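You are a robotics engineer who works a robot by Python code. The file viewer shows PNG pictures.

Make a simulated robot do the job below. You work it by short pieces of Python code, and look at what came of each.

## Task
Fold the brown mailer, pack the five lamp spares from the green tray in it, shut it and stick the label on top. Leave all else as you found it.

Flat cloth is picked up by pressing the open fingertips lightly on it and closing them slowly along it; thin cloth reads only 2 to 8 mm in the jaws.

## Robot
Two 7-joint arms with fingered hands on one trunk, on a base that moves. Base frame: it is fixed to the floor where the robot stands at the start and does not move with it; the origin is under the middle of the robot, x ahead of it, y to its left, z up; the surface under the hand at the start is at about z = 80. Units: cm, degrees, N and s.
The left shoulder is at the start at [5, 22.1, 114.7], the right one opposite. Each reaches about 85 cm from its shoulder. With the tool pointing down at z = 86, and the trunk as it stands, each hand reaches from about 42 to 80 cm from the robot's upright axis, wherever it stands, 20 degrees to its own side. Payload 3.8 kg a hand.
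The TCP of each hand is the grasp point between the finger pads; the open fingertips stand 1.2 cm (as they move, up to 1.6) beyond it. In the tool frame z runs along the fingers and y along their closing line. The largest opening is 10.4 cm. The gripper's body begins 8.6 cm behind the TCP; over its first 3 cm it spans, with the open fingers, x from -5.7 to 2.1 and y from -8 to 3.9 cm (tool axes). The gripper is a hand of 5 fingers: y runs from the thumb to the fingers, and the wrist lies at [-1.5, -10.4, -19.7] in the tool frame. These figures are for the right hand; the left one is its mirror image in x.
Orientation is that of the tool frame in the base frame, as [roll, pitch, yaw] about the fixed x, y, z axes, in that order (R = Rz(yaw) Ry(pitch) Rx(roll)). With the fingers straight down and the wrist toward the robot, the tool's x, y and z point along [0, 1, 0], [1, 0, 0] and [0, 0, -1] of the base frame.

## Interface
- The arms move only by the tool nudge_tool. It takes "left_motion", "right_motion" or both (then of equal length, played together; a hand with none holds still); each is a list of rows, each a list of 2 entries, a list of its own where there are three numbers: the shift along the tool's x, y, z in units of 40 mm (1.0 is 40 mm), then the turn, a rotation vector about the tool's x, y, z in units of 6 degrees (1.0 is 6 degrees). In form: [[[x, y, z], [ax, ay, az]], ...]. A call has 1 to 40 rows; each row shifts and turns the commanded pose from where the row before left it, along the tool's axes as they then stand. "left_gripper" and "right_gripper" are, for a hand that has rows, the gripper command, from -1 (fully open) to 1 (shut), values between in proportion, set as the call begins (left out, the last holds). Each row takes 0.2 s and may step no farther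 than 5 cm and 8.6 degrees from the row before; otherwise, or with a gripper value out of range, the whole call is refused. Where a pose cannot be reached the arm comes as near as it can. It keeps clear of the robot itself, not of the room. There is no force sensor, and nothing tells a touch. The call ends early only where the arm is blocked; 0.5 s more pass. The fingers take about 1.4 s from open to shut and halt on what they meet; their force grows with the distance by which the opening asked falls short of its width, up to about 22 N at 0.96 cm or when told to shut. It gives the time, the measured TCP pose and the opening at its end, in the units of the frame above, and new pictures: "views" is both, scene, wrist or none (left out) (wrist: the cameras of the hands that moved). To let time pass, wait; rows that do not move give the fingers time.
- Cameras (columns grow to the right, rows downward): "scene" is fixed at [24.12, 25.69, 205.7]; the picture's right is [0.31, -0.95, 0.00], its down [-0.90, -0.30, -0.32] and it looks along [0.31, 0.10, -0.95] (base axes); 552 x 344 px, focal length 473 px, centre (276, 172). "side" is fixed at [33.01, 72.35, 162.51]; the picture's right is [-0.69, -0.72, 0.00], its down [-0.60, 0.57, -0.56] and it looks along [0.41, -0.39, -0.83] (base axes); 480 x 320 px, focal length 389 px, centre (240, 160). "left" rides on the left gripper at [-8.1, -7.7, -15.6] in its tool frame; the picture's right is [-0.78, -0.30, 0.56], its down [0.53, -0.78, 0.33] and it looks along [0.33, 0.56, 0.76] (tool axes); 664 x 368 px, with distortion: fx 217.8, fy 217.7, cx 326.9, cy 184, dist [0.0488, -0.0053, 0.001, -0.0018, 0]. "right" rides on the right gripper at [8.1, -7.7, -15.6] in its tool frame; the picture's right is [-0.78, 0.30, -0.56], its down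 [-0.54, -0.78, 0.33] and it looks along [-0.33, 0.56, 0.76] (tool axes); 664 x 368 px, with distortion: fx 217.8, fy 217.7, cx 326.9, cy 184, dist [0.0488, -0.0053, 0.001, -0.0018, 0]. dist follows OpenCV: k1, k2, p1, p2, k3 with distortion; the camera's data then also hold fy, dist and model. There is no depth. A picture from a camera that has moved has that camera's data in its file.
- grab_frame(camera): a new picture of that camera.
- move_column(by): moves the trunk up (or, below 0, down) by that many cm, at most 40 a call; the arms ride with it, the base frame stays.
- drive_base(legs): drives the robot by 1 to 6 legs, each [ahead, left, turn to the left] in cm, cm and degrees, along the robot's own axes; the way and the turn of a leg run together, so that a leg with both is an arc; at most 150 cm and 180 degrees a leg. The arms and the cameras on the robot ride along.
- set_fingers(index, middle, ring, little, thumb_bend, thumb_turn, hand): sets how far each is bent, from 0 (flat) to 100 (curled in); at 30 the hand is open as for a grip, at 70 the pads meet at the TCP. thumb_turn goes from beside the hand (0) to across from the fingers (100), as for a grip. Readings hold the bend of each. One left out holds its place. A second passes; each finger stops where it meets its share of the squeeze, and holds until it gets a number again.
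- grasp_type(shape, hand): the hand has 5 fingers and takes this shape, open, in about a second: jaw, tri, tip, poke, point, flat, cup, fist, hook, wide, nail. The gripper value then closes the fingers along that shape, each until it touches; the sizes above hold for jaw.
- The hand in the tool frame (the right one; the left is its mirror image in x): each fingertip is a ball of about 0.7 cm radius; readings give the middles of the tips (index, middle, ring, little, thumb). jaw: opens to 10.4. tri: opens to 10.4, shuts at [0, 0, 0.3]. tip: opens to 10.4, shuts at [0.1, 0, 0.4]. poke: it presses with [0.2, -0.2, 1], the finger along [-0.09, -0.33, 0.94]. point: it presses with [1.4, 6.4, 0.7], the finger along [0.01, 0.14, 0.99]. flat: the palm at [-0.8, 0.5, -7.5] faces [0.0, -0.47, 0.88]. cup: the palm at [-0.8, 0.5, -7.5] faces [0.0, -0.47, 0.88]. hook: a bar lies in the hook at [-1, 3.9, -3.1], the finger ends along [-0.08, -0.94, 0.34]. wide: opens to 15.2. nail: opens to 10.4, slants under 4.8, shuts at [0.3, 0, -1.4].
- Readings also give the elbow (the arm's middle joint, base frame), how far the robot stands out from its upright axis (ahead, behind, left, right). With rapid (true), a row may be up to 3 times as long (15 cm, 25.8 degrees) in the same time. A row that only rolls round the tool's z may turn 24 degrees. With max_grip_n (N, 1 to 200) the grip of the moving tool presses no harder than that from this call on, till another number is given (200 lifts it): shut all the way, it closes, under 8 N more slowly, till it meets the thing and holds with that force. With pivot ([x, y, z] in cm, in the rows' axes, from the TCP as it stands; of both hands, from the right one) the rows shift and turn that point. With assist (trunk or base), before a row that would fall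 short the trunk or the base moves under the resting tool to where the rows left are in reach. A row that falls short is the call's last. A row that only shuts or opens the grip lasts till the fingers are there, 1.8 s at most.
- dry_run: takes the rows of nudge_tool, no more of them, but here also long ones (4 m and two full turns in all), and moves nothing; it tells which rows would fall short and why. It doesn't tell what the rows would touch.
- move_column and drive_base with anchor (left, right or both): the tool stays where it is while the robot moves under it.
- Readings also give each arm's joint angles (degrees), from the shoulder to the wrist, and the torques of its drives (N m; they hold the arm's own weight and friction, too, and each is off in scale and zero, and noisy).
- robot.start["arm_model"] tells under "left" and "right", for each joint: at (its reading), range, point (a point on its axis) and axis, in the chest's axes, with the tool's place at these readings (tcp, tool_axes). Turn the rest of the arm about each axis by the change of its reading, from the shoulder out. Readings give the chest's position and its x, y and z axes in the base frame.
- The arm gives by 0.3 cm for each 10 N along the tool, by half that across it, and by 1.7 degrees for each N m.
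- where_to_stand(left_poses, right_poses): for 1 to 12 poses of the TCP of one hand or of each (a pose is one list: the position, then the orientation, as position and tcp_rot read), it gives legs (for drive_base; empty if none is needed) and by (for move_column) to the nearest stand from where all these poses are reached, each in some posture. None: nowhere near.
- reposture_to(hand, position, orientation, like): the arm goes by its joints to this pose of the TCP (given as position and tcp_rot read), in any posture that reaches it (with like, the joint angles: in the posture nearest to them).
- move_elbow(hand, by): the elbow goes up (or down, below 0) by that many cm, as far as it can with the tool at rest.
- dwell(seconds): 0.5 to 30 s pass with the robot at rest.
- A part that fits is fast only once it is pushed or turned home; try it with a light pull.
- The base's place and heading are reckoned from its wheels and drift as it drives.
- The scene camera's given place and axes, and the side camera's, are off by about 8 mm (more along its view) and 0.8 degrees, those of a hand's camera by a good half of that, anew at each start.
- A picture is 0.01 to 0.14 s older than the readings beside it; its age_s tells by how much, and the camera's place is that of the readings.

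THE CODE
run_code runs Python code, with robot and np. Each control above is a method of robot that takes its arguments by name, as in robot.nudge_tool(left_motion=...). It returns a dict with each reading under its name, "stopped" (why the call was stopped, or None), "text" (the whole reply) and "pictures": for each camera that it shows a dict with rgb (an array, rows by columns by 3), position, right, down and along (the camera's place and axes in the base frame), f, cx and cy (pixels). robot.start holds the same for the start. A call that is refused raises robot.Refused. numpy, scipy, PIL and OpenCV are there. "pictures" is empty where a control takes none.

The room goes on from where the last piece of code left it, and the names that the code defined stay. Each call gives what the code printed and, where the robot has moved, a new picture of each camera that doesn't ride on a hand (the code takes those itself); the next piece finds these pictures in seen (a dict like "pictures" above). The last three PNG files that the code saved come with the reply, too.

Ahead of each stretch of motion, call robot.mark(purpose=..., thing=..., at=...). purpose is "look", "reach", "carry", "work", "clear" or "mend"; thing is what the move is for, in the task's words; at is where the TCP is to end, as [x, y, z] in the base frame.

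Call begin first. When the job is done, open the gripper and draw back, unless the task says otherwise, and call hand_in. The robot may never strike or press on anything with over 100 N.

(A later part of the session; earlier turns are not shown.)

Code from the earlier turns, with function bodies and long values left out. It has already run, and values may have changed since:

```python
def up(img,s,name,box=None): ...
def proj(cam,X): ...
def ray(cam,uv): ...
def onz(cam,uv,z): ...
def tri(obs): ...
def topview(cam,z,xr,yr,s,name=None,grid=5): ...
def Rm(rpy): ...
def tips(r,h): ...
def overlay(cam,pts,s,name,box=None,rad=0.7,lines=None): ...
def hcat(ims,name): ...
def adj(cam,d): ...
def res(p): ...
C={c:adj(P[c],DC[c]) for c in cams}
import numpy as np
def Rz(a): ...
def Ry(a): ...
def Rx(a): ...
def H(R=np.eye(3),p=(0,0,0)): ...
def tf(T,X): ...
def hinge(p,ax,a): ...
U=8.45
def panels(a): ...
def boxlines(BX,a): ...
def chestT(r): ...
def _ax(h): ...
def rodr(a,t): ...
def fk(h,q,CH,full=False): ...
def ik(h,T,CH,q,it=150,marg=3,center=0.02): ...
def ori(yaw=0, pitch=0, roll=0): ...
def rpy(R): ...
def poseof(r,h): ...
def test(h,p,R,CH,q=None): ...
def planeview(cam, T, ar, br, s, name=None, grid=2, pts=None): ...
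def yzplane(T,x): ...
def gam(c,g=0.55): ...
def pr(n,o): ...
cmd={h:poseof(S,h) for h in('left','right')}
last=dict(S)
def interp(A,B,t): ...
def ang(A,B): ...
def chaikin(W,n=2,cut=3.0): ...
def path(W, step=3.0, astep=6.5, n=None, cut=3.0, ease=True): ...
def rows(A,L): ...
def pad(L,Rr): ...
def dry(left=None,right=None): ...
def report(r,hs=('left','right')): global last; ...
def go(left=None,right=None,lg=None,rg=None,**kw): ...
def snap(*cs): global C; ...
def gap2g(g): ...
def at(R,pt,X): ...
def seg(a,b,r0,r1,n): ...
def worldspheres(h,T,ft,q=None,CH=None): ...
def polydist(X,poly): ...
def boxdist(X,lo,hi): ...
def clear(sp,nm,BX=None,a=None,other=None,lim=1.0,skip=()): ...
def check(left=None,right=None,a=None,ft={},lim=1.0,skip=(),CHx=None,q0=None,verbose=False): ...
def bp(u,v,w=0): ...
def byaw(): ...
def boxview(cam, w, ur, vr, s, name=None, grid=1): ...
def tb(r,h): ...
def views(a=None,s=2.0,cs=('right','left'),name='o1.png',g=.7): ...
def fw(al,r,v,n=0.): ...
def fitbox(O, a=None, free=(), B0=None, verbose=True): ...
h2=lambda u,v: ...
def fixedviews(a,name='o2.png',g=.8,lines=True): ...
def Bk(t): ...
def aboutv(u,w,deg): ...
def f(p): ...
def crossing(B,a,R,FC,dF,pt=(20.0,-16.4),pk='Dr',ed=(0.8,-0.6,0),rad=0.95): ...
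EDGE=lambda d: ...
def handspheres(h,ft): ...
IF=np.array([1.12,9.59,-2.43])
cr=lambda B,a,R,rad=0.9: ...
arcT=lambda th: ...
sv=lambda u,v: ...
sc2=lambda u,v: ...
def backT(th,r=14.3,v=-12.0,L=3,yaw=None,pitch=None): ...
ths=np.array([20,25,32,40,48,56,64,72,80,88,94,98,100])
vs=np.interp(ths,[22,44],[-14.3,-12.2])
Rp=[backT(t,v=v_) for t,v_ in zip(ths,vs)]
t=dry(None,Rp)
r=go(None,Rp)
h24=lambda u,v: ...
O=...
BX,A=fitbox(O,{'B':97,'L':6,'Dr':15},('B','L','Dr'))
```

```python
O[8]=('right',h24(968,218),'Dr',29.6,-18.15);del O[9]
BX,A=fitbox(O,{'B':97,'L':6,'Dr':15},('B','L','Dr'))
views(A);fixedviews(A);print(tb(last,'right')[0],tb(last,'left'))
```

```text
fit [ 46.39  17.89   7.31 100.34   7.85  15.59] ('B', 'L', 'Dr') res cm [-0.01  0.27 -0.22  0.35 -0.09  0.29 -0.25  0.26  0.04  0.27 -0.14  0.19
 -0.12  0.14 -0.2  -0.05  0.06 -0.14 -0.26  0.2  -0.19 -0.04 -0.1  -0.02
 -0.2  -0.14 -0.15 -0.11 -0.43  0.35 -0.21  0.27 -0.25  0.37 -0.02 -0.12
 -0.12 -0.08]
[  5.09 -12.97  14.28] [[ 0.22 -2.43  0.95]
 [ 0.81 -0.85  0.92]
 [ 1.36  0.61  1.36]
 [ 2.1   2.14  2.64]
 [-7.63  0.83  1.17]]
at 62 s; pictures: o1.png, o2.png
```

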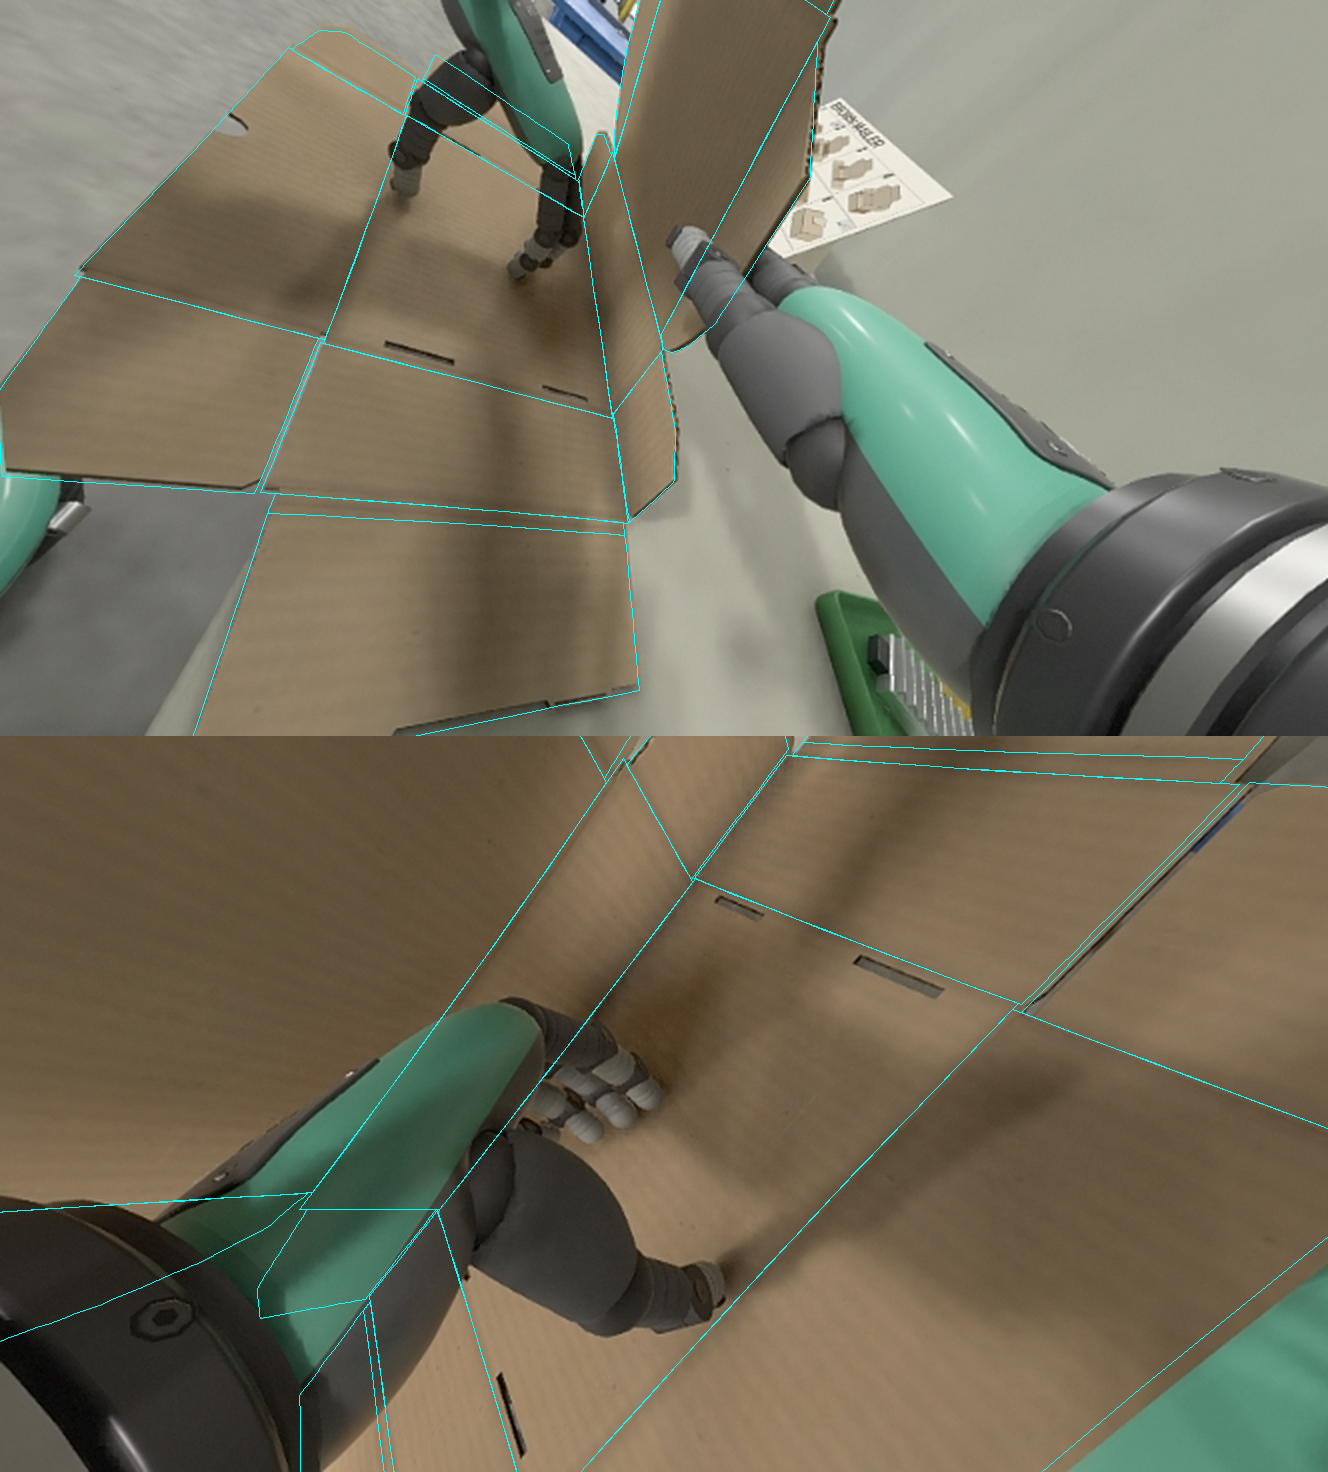

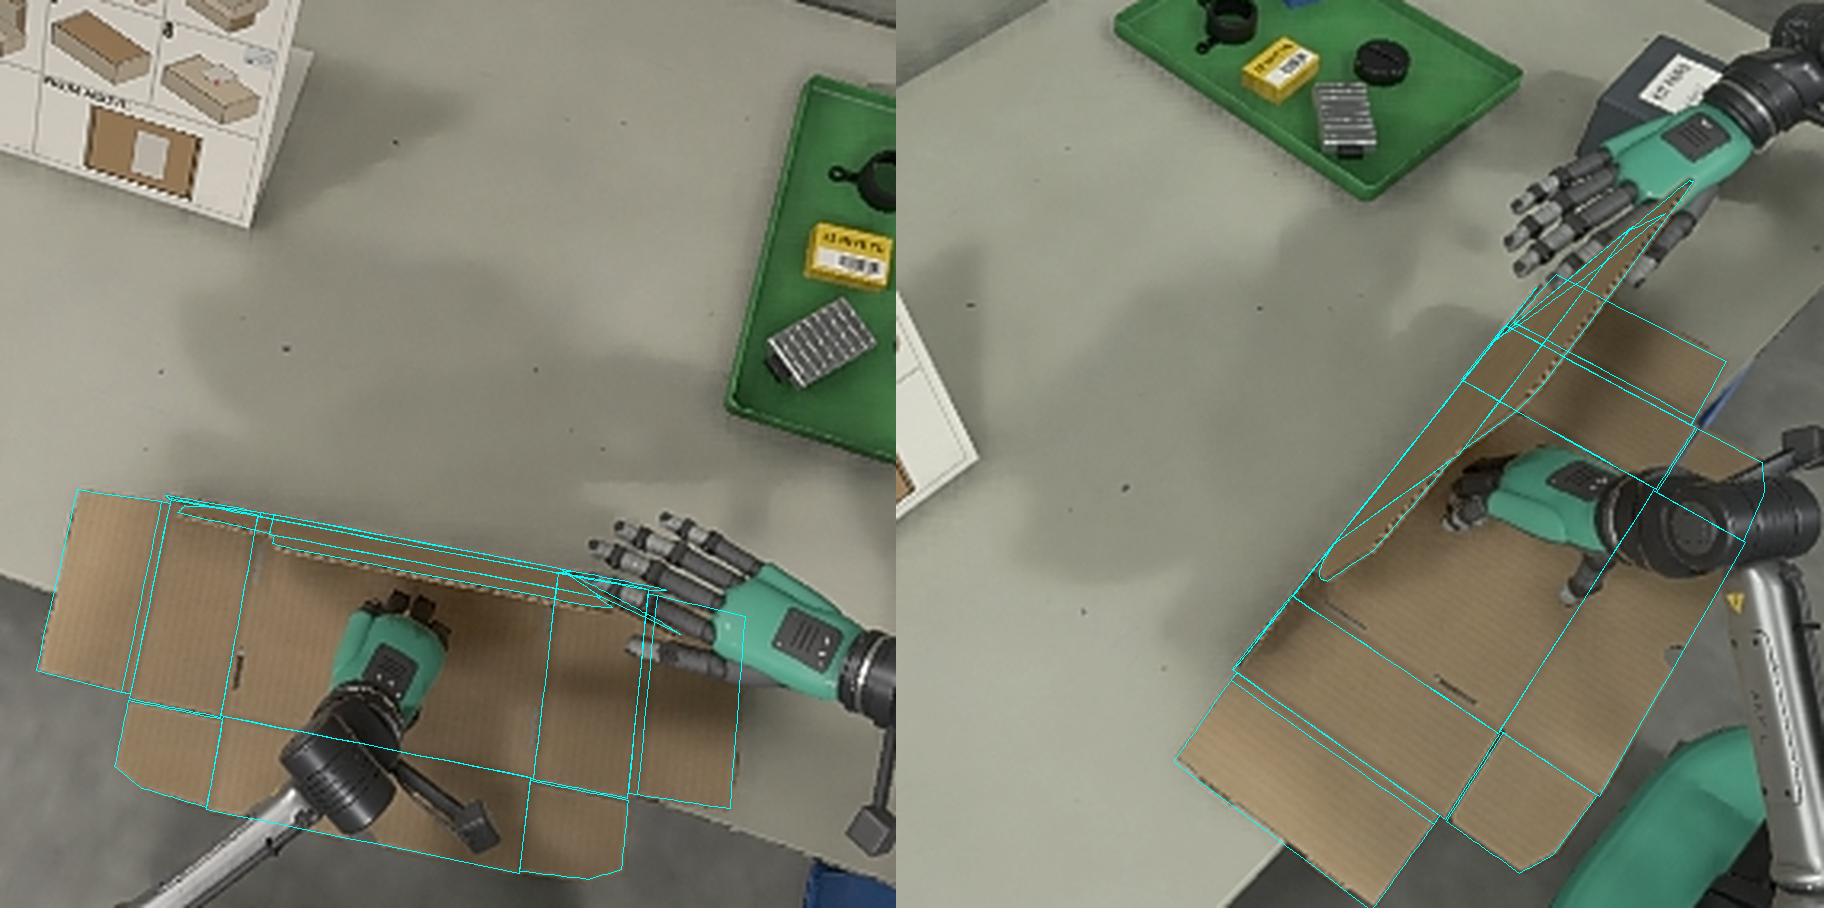

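```python
Rp=[backT(t,v=-13,yaw=80,pitch=20) for t in(98,90,82,76,73)]
robot.mark(purpose='clear',thing='back wall of the mailer',at=list(Rp[-1][:3,3]))
r=go(None,Rp);print(tb(r,'right')[0])
snap();a={'B':80,'L':0,'Dr':10};views(a);fixedviews(a)
```

```text
>> None ["right joints allow a turn about the tool's z of: [200.0, -40.0]"]
left [42.95, 16.88, 81.53] [-179.4, -0.1, 78.1] off [0.   0.32 0.63] 1.5 gap 6.84 q [7, 32, -16, 131, 20, -82, 22]
right [59.89, -1.79, 88.34] [160.0, 0.0, 170.0] off [-0.1  -0.11 -0.05] 0.0 gap 0.02 q [64, 25, -51, 68, 100, -62, -59]
[ 12.32 -13.01  13.82]
at 64 s; pictures: scene, side, o1.png, o2.png
```

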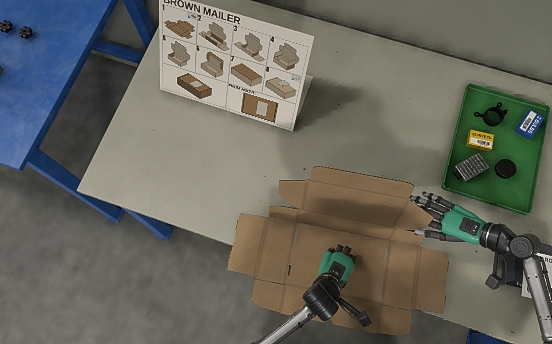

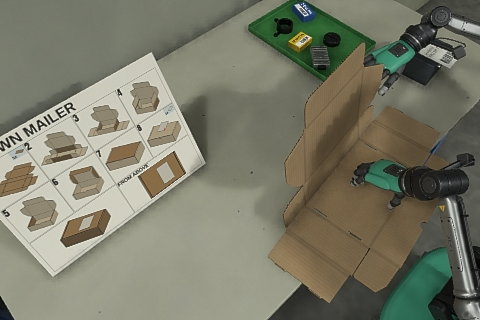

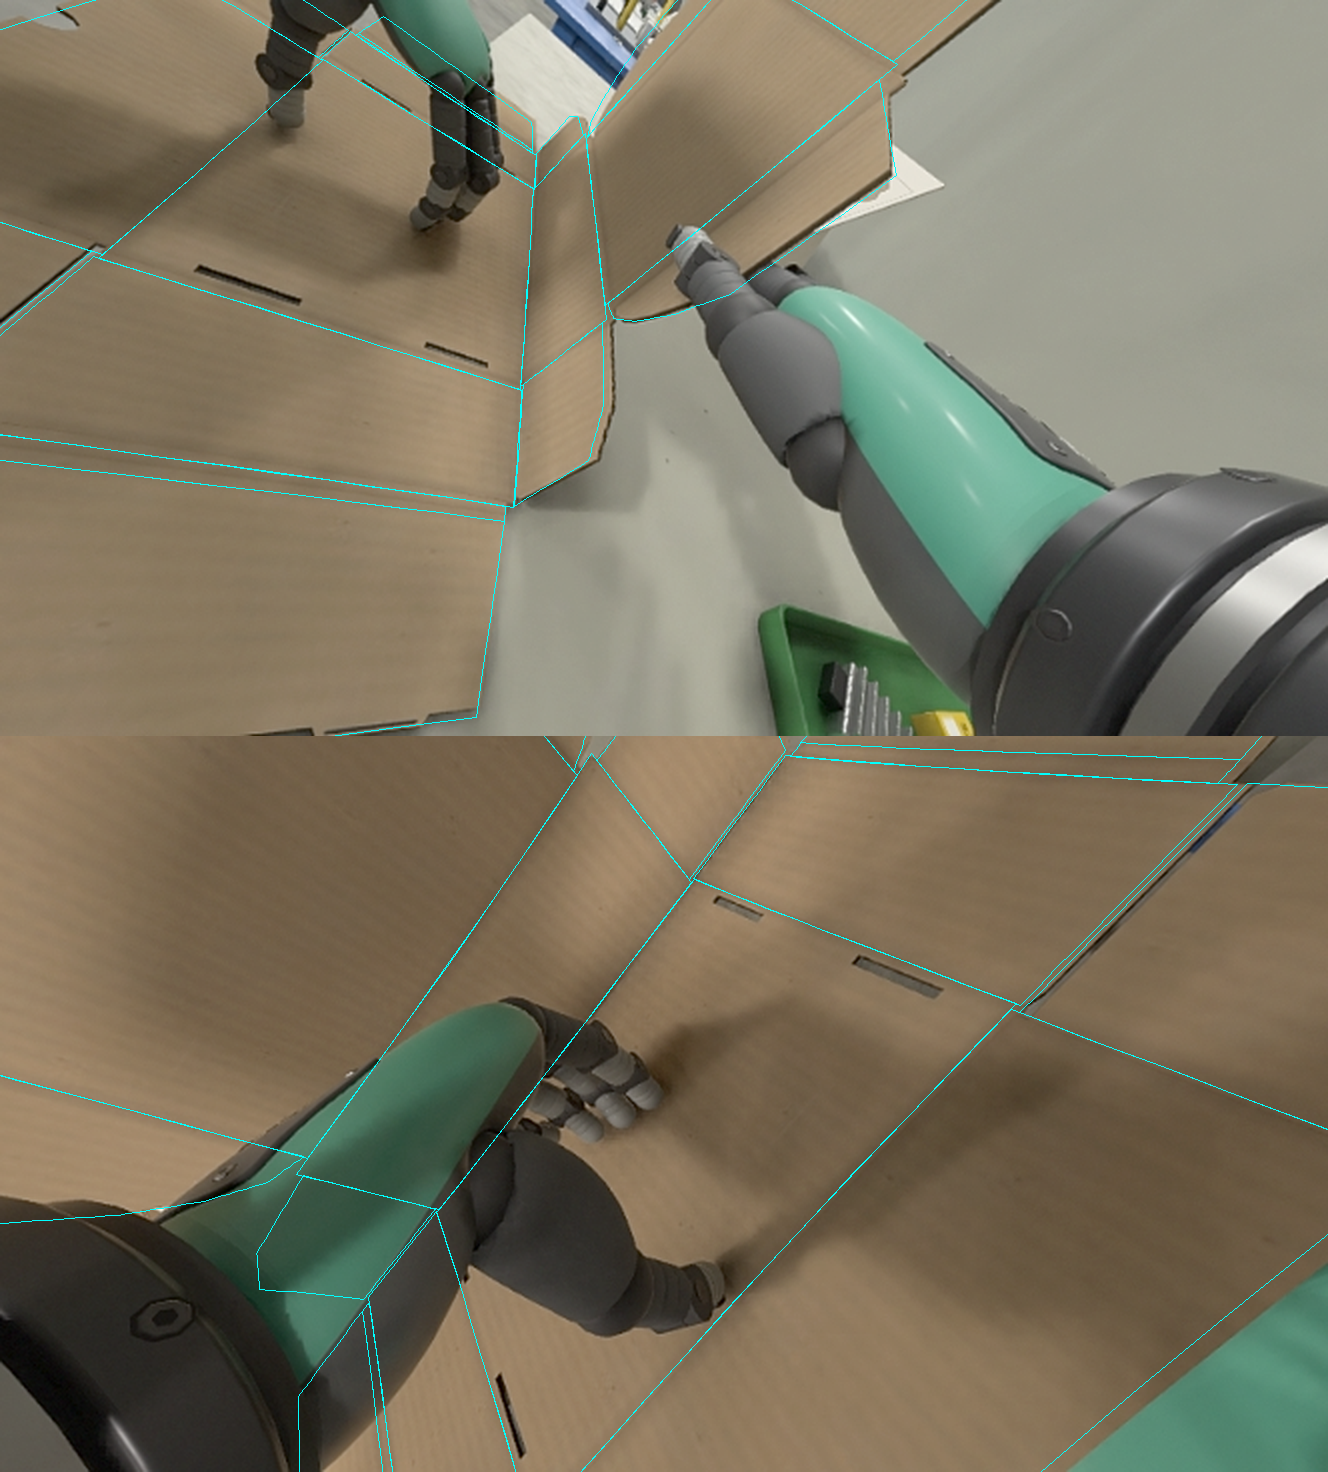

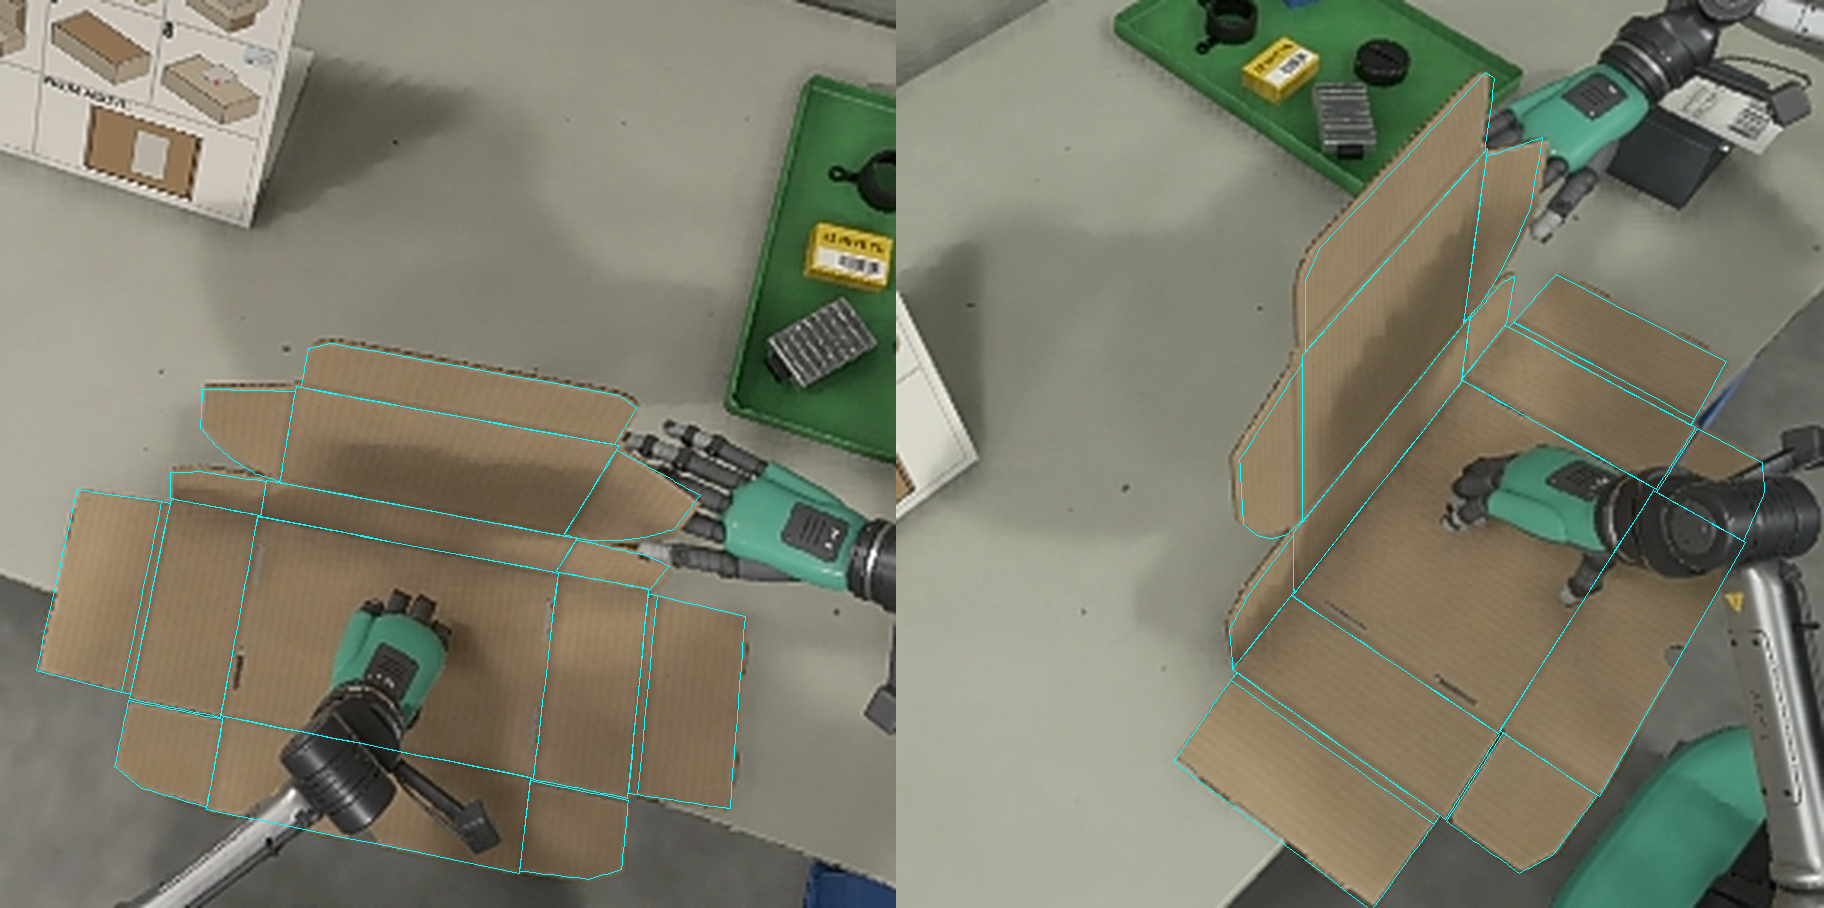

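```python
ths=np.array([82,92,102,109,114,116,116]);Ls_=np.array([2,5,8,9,9,9,9])
Rp=[backT(t,v=-12.3,L=l,yaw=np.interp(t,[80,116],[82,80]),pitch=19) for t,l in zip(ths,Ls_)]
back=[backT(t,v=v_,L=2,yaw=84,pitch=18) for t,v_ in((114,-12.6),(104,-13),(94,-13.5),(86,-14.5),(82,-15.5))]
check(None,Rp,a=lambda i:{'B':ths[i],'L':Ls_[i],'Dr':16},skip=('base','table'));t=dry(None,Rp+back);assert 'every row' in t
robot.mark(purpose='work',thing='back wall of the mailer',at=list(Rp[-1][:3,3]))
r=go(None,Rp);snap();a={'B':116,'L':9,'Dr':16};views(a,name='o3.png')
robot.mark(purpose='clear',thing='back wall of the mailer',at=list(back[-1][:3,3]))
r=go(None,back);print(tb(r,'right')[0])
snap();a={'B':90,'L':1,'Dr':13};views(a);fixedviews(a)
```

```text
rows 7 ik err {'left': np.float64(0.0), 'right': np.float64(0.0)} end q {'left': [8, 33, -18, 130, 21, -82, 23], 'right': [52, 41, -51, 100, 95, -55, -45]}
  r Dr/index -0.49@0; r Dr/index_tip -0.17@0; r Dr/thumb -0.04@5; r L/index_tip 0.08@0; l F/thumb_tip 0.20@0; r Dr/thumb_tip 0.48@5; l T/wrist 0.54@5; l F/thumb 0.84@0
>> None ["right joints allow a turn about the tool's z of: [190.0, -140.0]"]
left [43.14, 16.9, 81.52] [-179.4, -0.1, 78.1] off [0.19 0.34 0.62] 1.5 gap 6.79 q [7, 32, -16, 131, 20, -82, 22]
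right [49.09, -2.48, 87.31] [160.8, 0.1, 169.8] off [-0.09 -0.03  0.01] 0.3 gap 0.02 q [53, 42, -52, 100, 95, -54, -45]
>> None ["right joints allow a turn about the tool's z of: [220.0, -60.0]"]
left [42.97, 16.71, 81.47] [-179.3, 0.0, 78.1] off [0.02 0.15 0.57] 1.3 gap 6.85 q [7, 32, -16, 131, 20, -82, 22]
right [57.63, -4.72, 89.25] [161.8, 0.0, 174.1] off [-0.13  0.03  0.03] 0.2 gap 0.02 q [64, 30, -50, 73, 102, -68, -61]
[  9.   -15.37  14.26]
at 68 s; pictures: scene, side, o3.png, o1.png, o2.png
```

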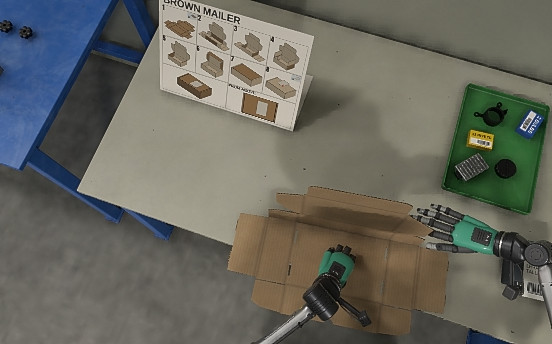

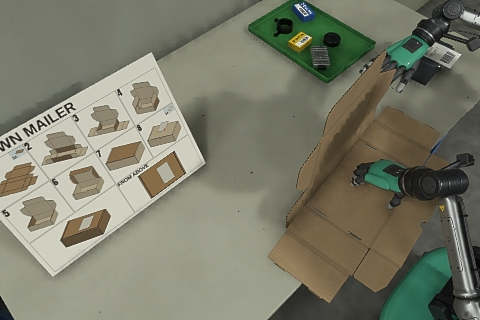

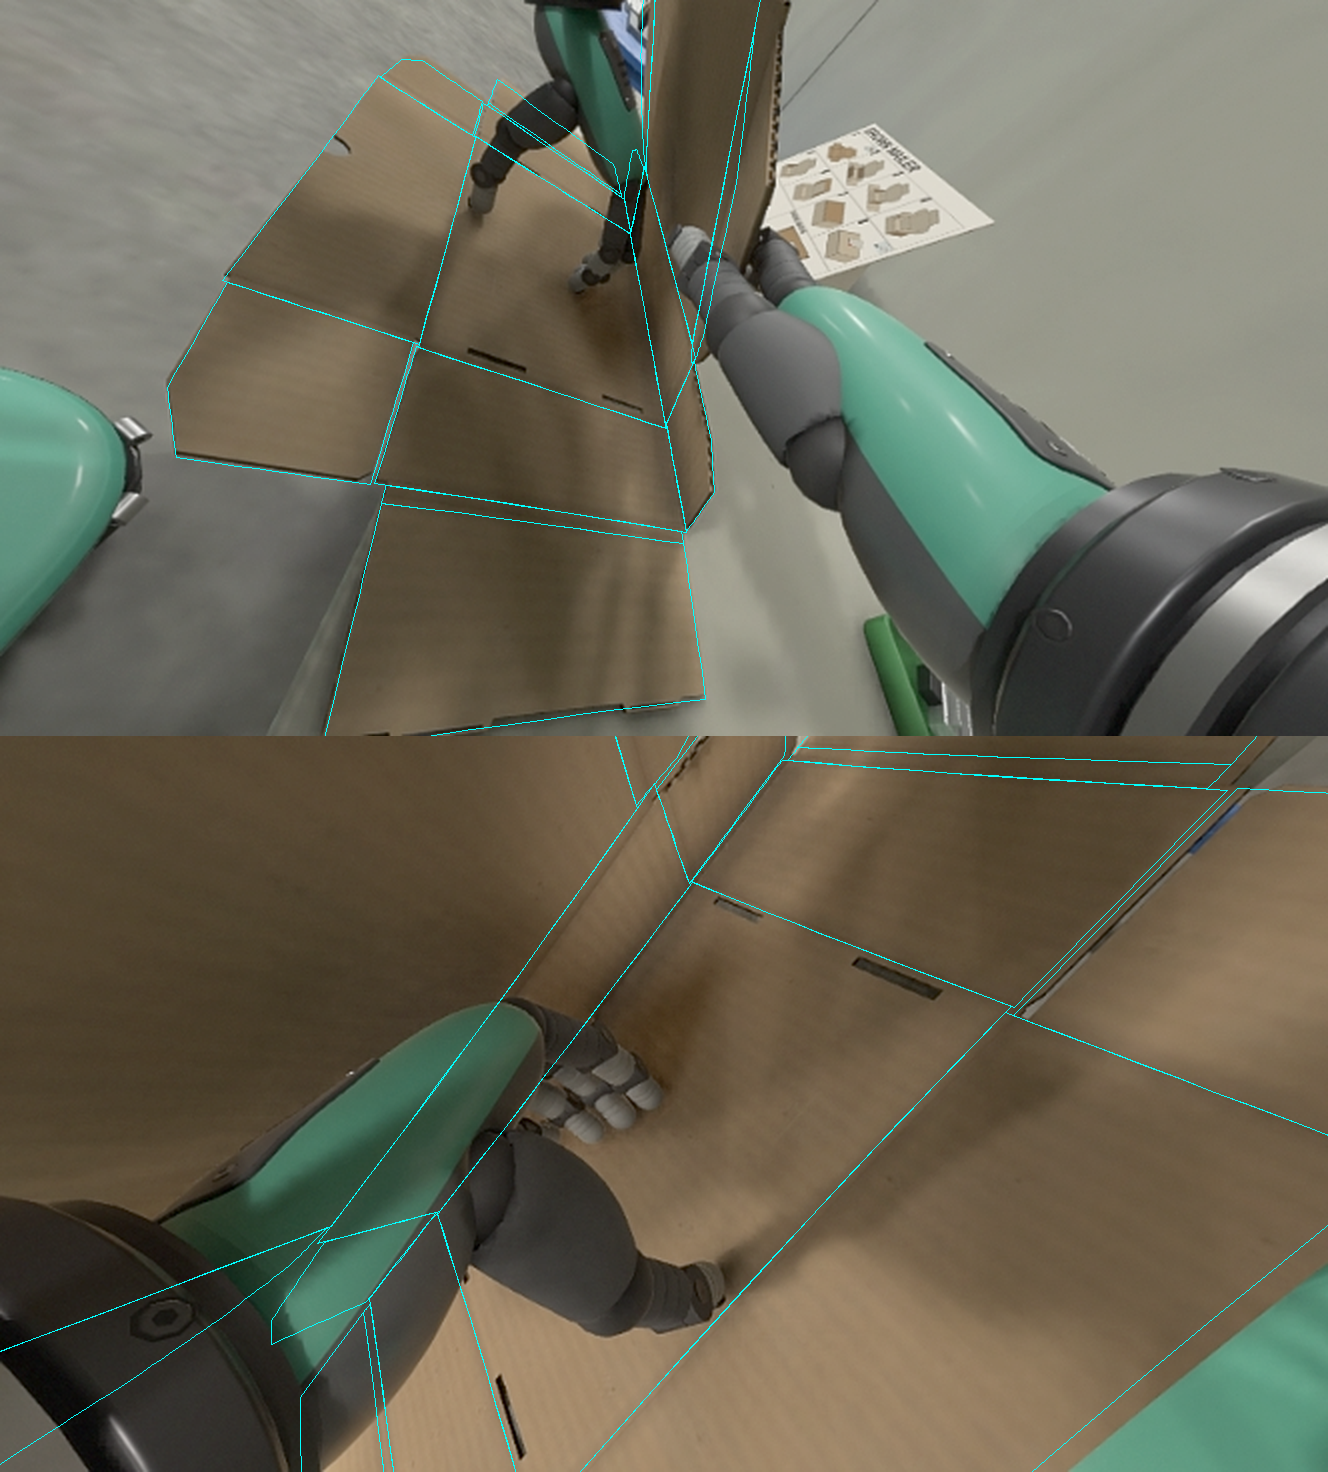

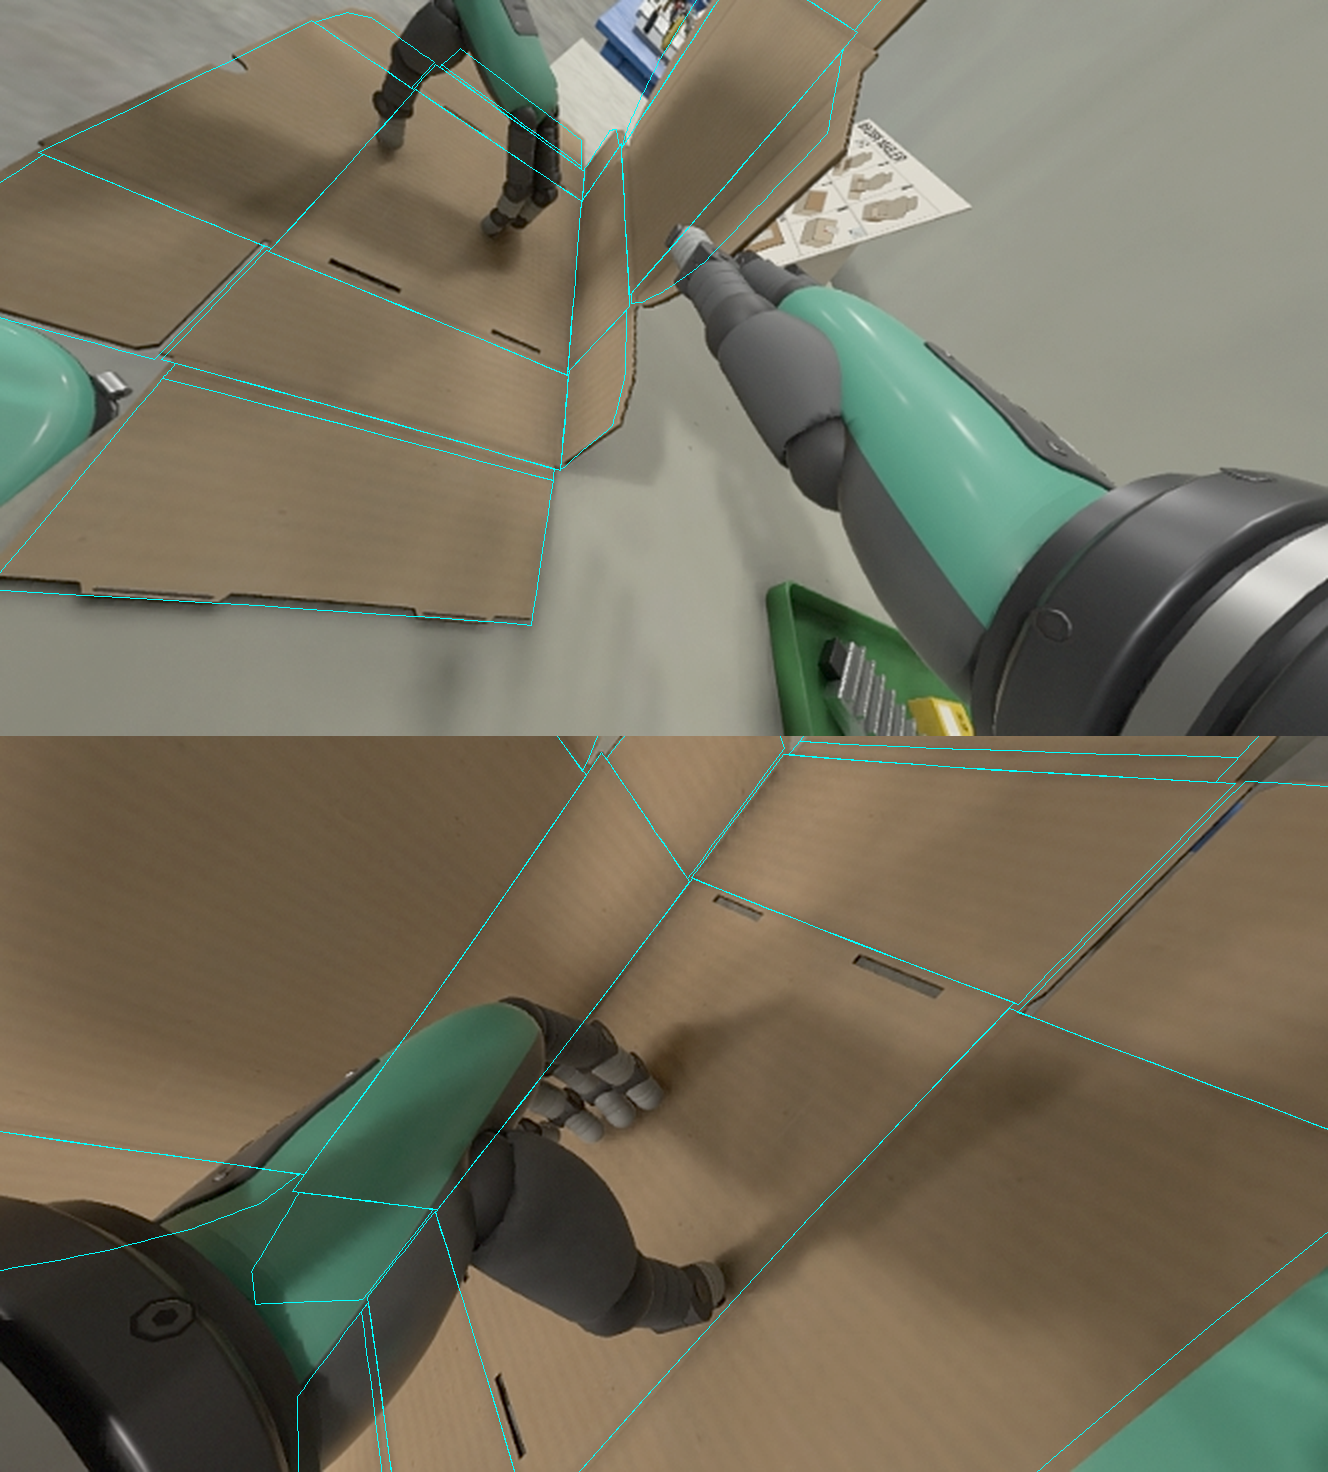

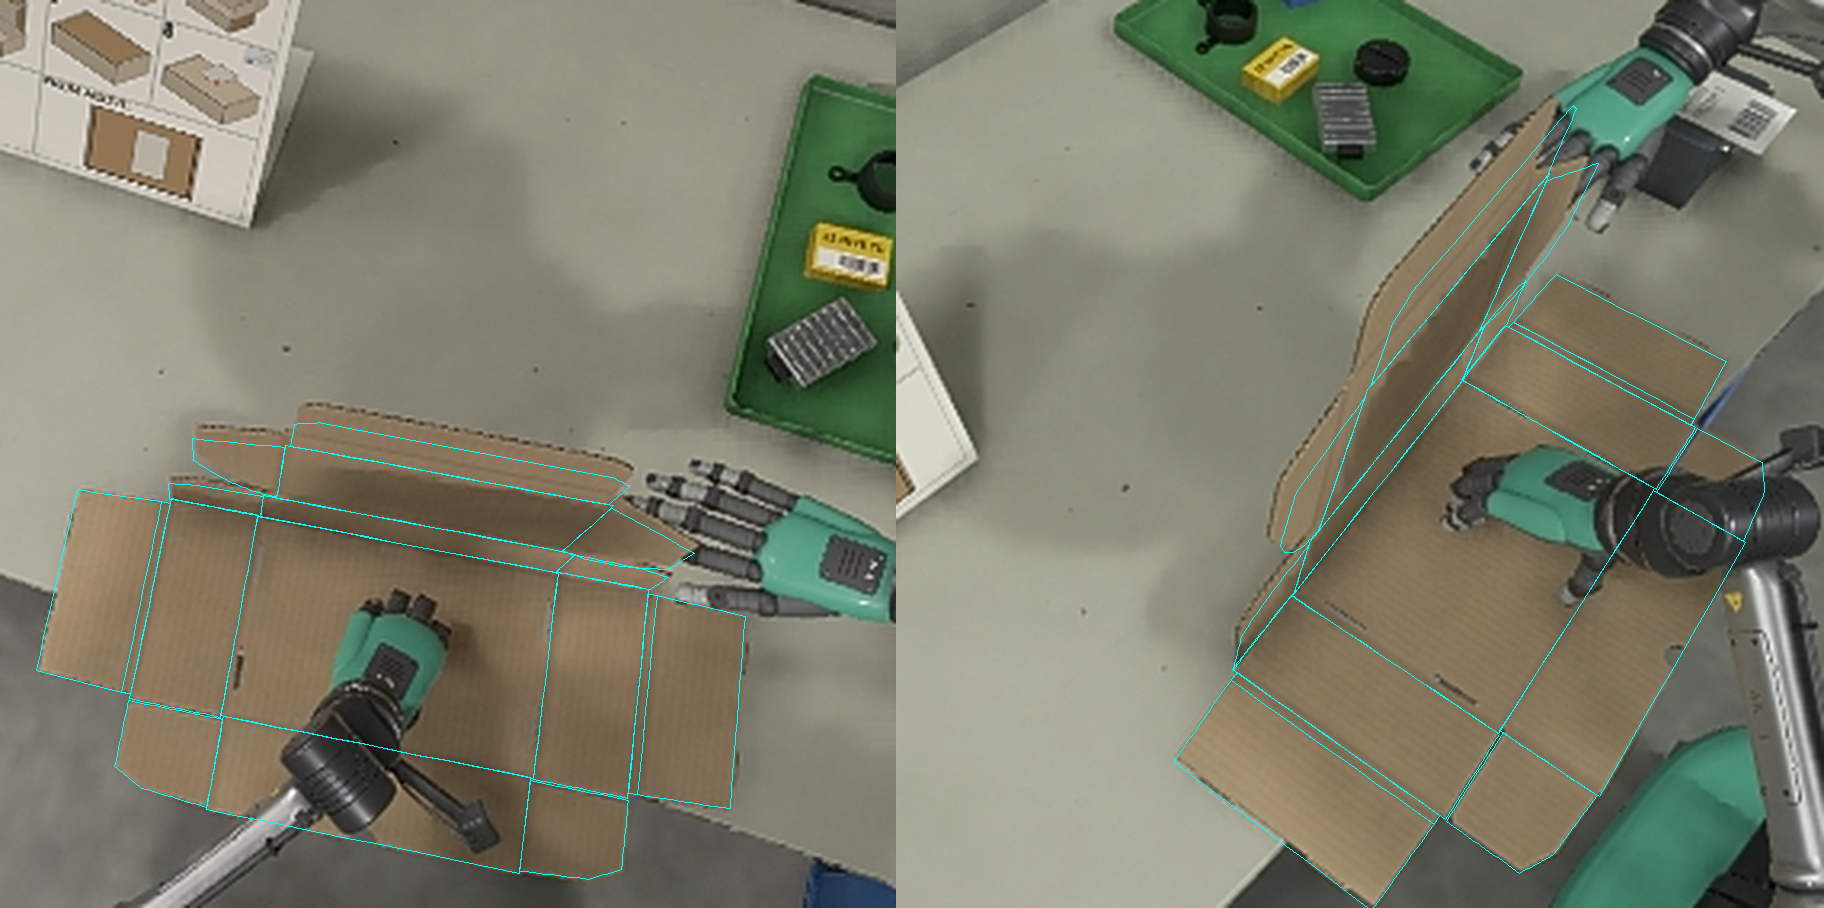

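```python
c0=cmd['right'];d=BX[:3,:3]@np.array([2.2,-4.8,-0.5])
Rp=path([c0,H(p=d)@c0],n=4)
r=go(None,Rp);print(tb(r,'right')[0])
snap();a={'B':80,'L':1,'Dr':13};views(a);fixedviews(a)
```

```text
>> None ["right joints allow a turn about the tool's z of: [210.0, -30.0]"]
left [43.06, 16.8, 81.5] [-179.4, 0.0, 78.0] off [0.11 0.24 0.6 ] 1.4 gap 6.84 q [7, 32, -16, 131, 20, -82, 22]
right [60.49, -9.14, 88.61] [161.7, 0.1, 174.1] off [-0.06  0.09 -0.11] 0.3 gap 0.02 q [67, 29, -49, 61, 105, -72, -70]
[ 11.28 -20.27  13.42]
at 69 s; pictures: scene, side, o1.png, o2.png
```

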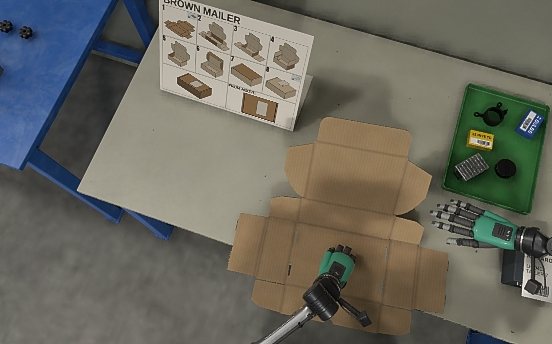

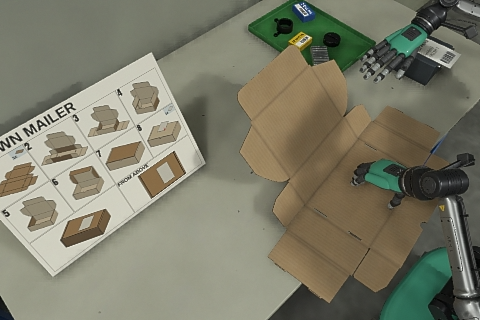

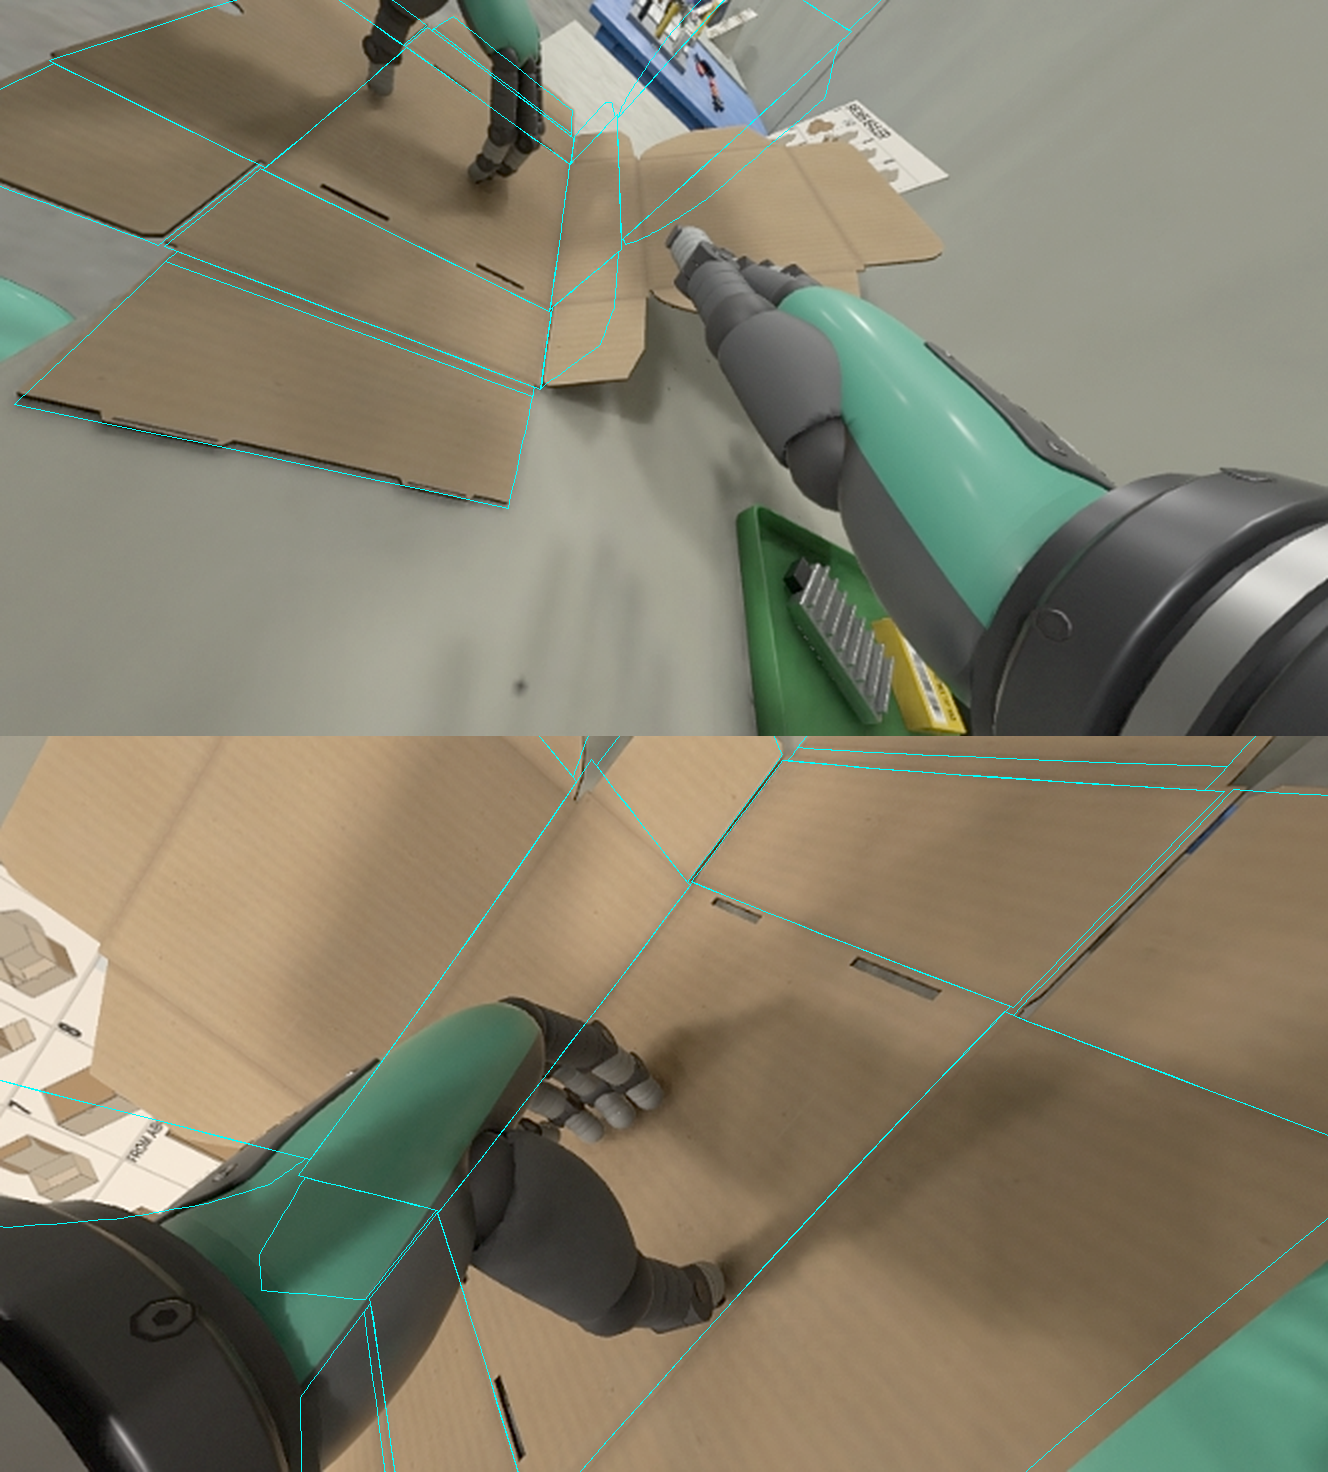

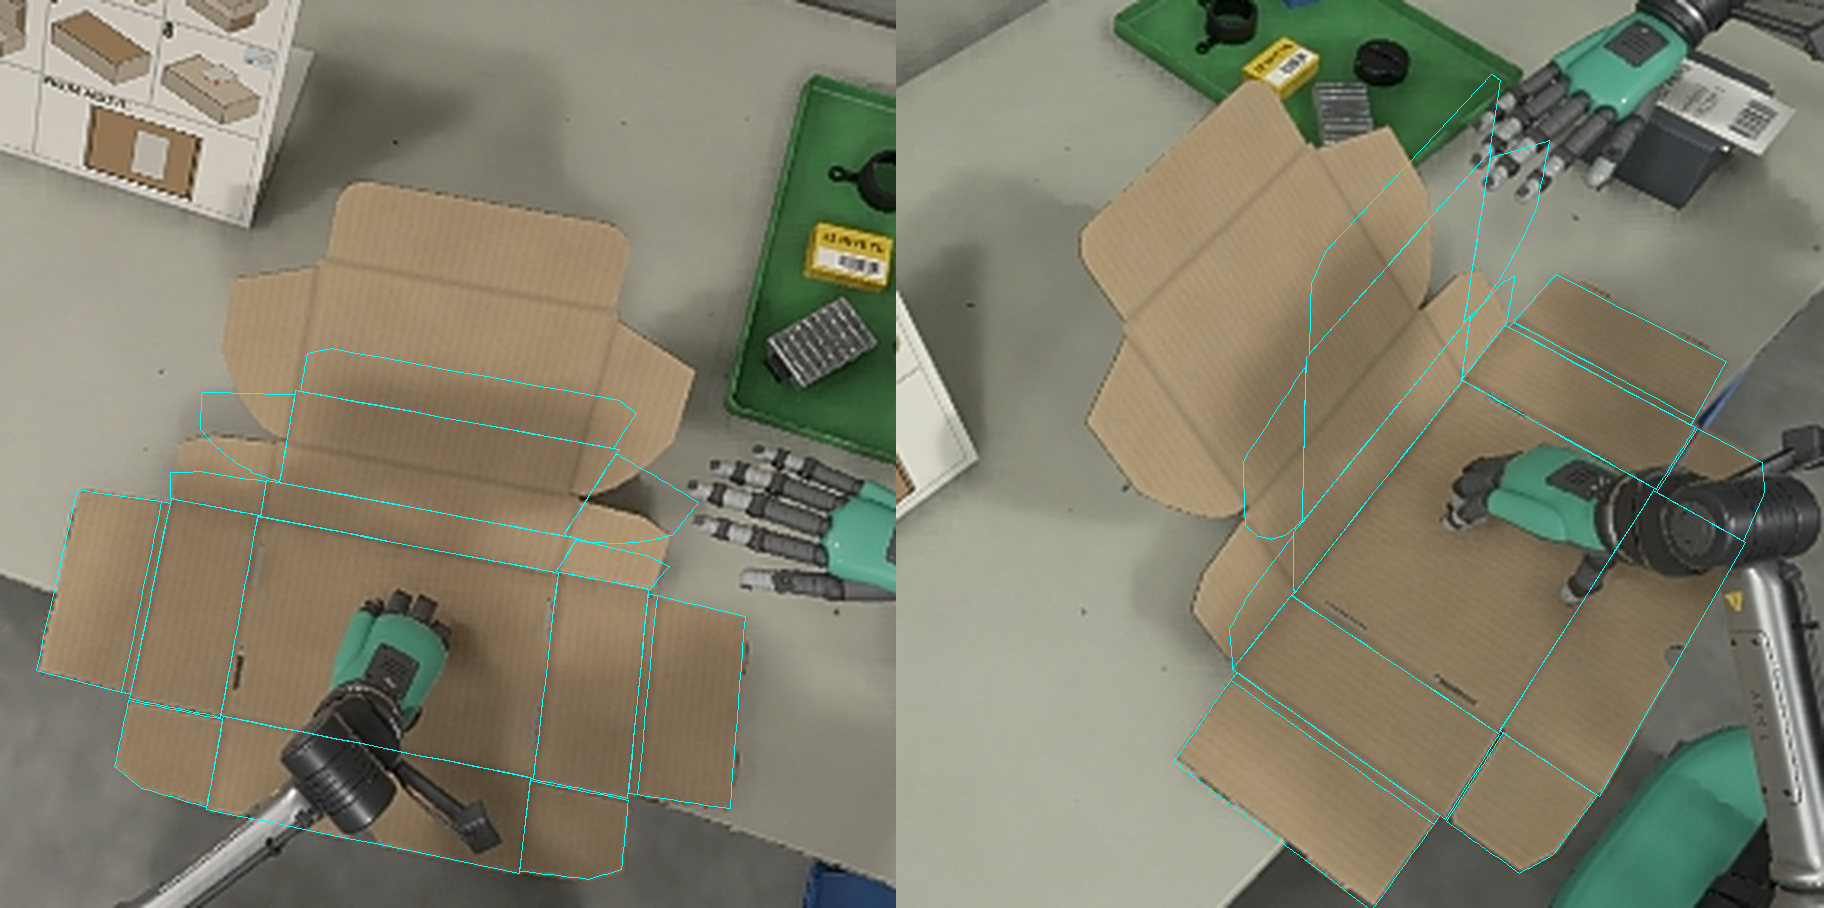

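```python
import inspect
snap('scene','side','left','right')
print(A, BX)
fixedviews(A)
views(A)
```

```text
{'B': np.float64(100.33565985899399), 'L': np.float64(7.85364135507696), 'Dr': np.float64(15.59306893744324)} [[ 0.99188011 -0.12717641  0.         46.39401576]
 [ 0.12717641  0.99188011  0.         17.8941337 ]
 [ 0.          0.          1.         80.2       ]
 [ 0.          0.          0.          1.        ]]
<lambda> (d)
at 69 s; pictures: o2.png, o1.png
```

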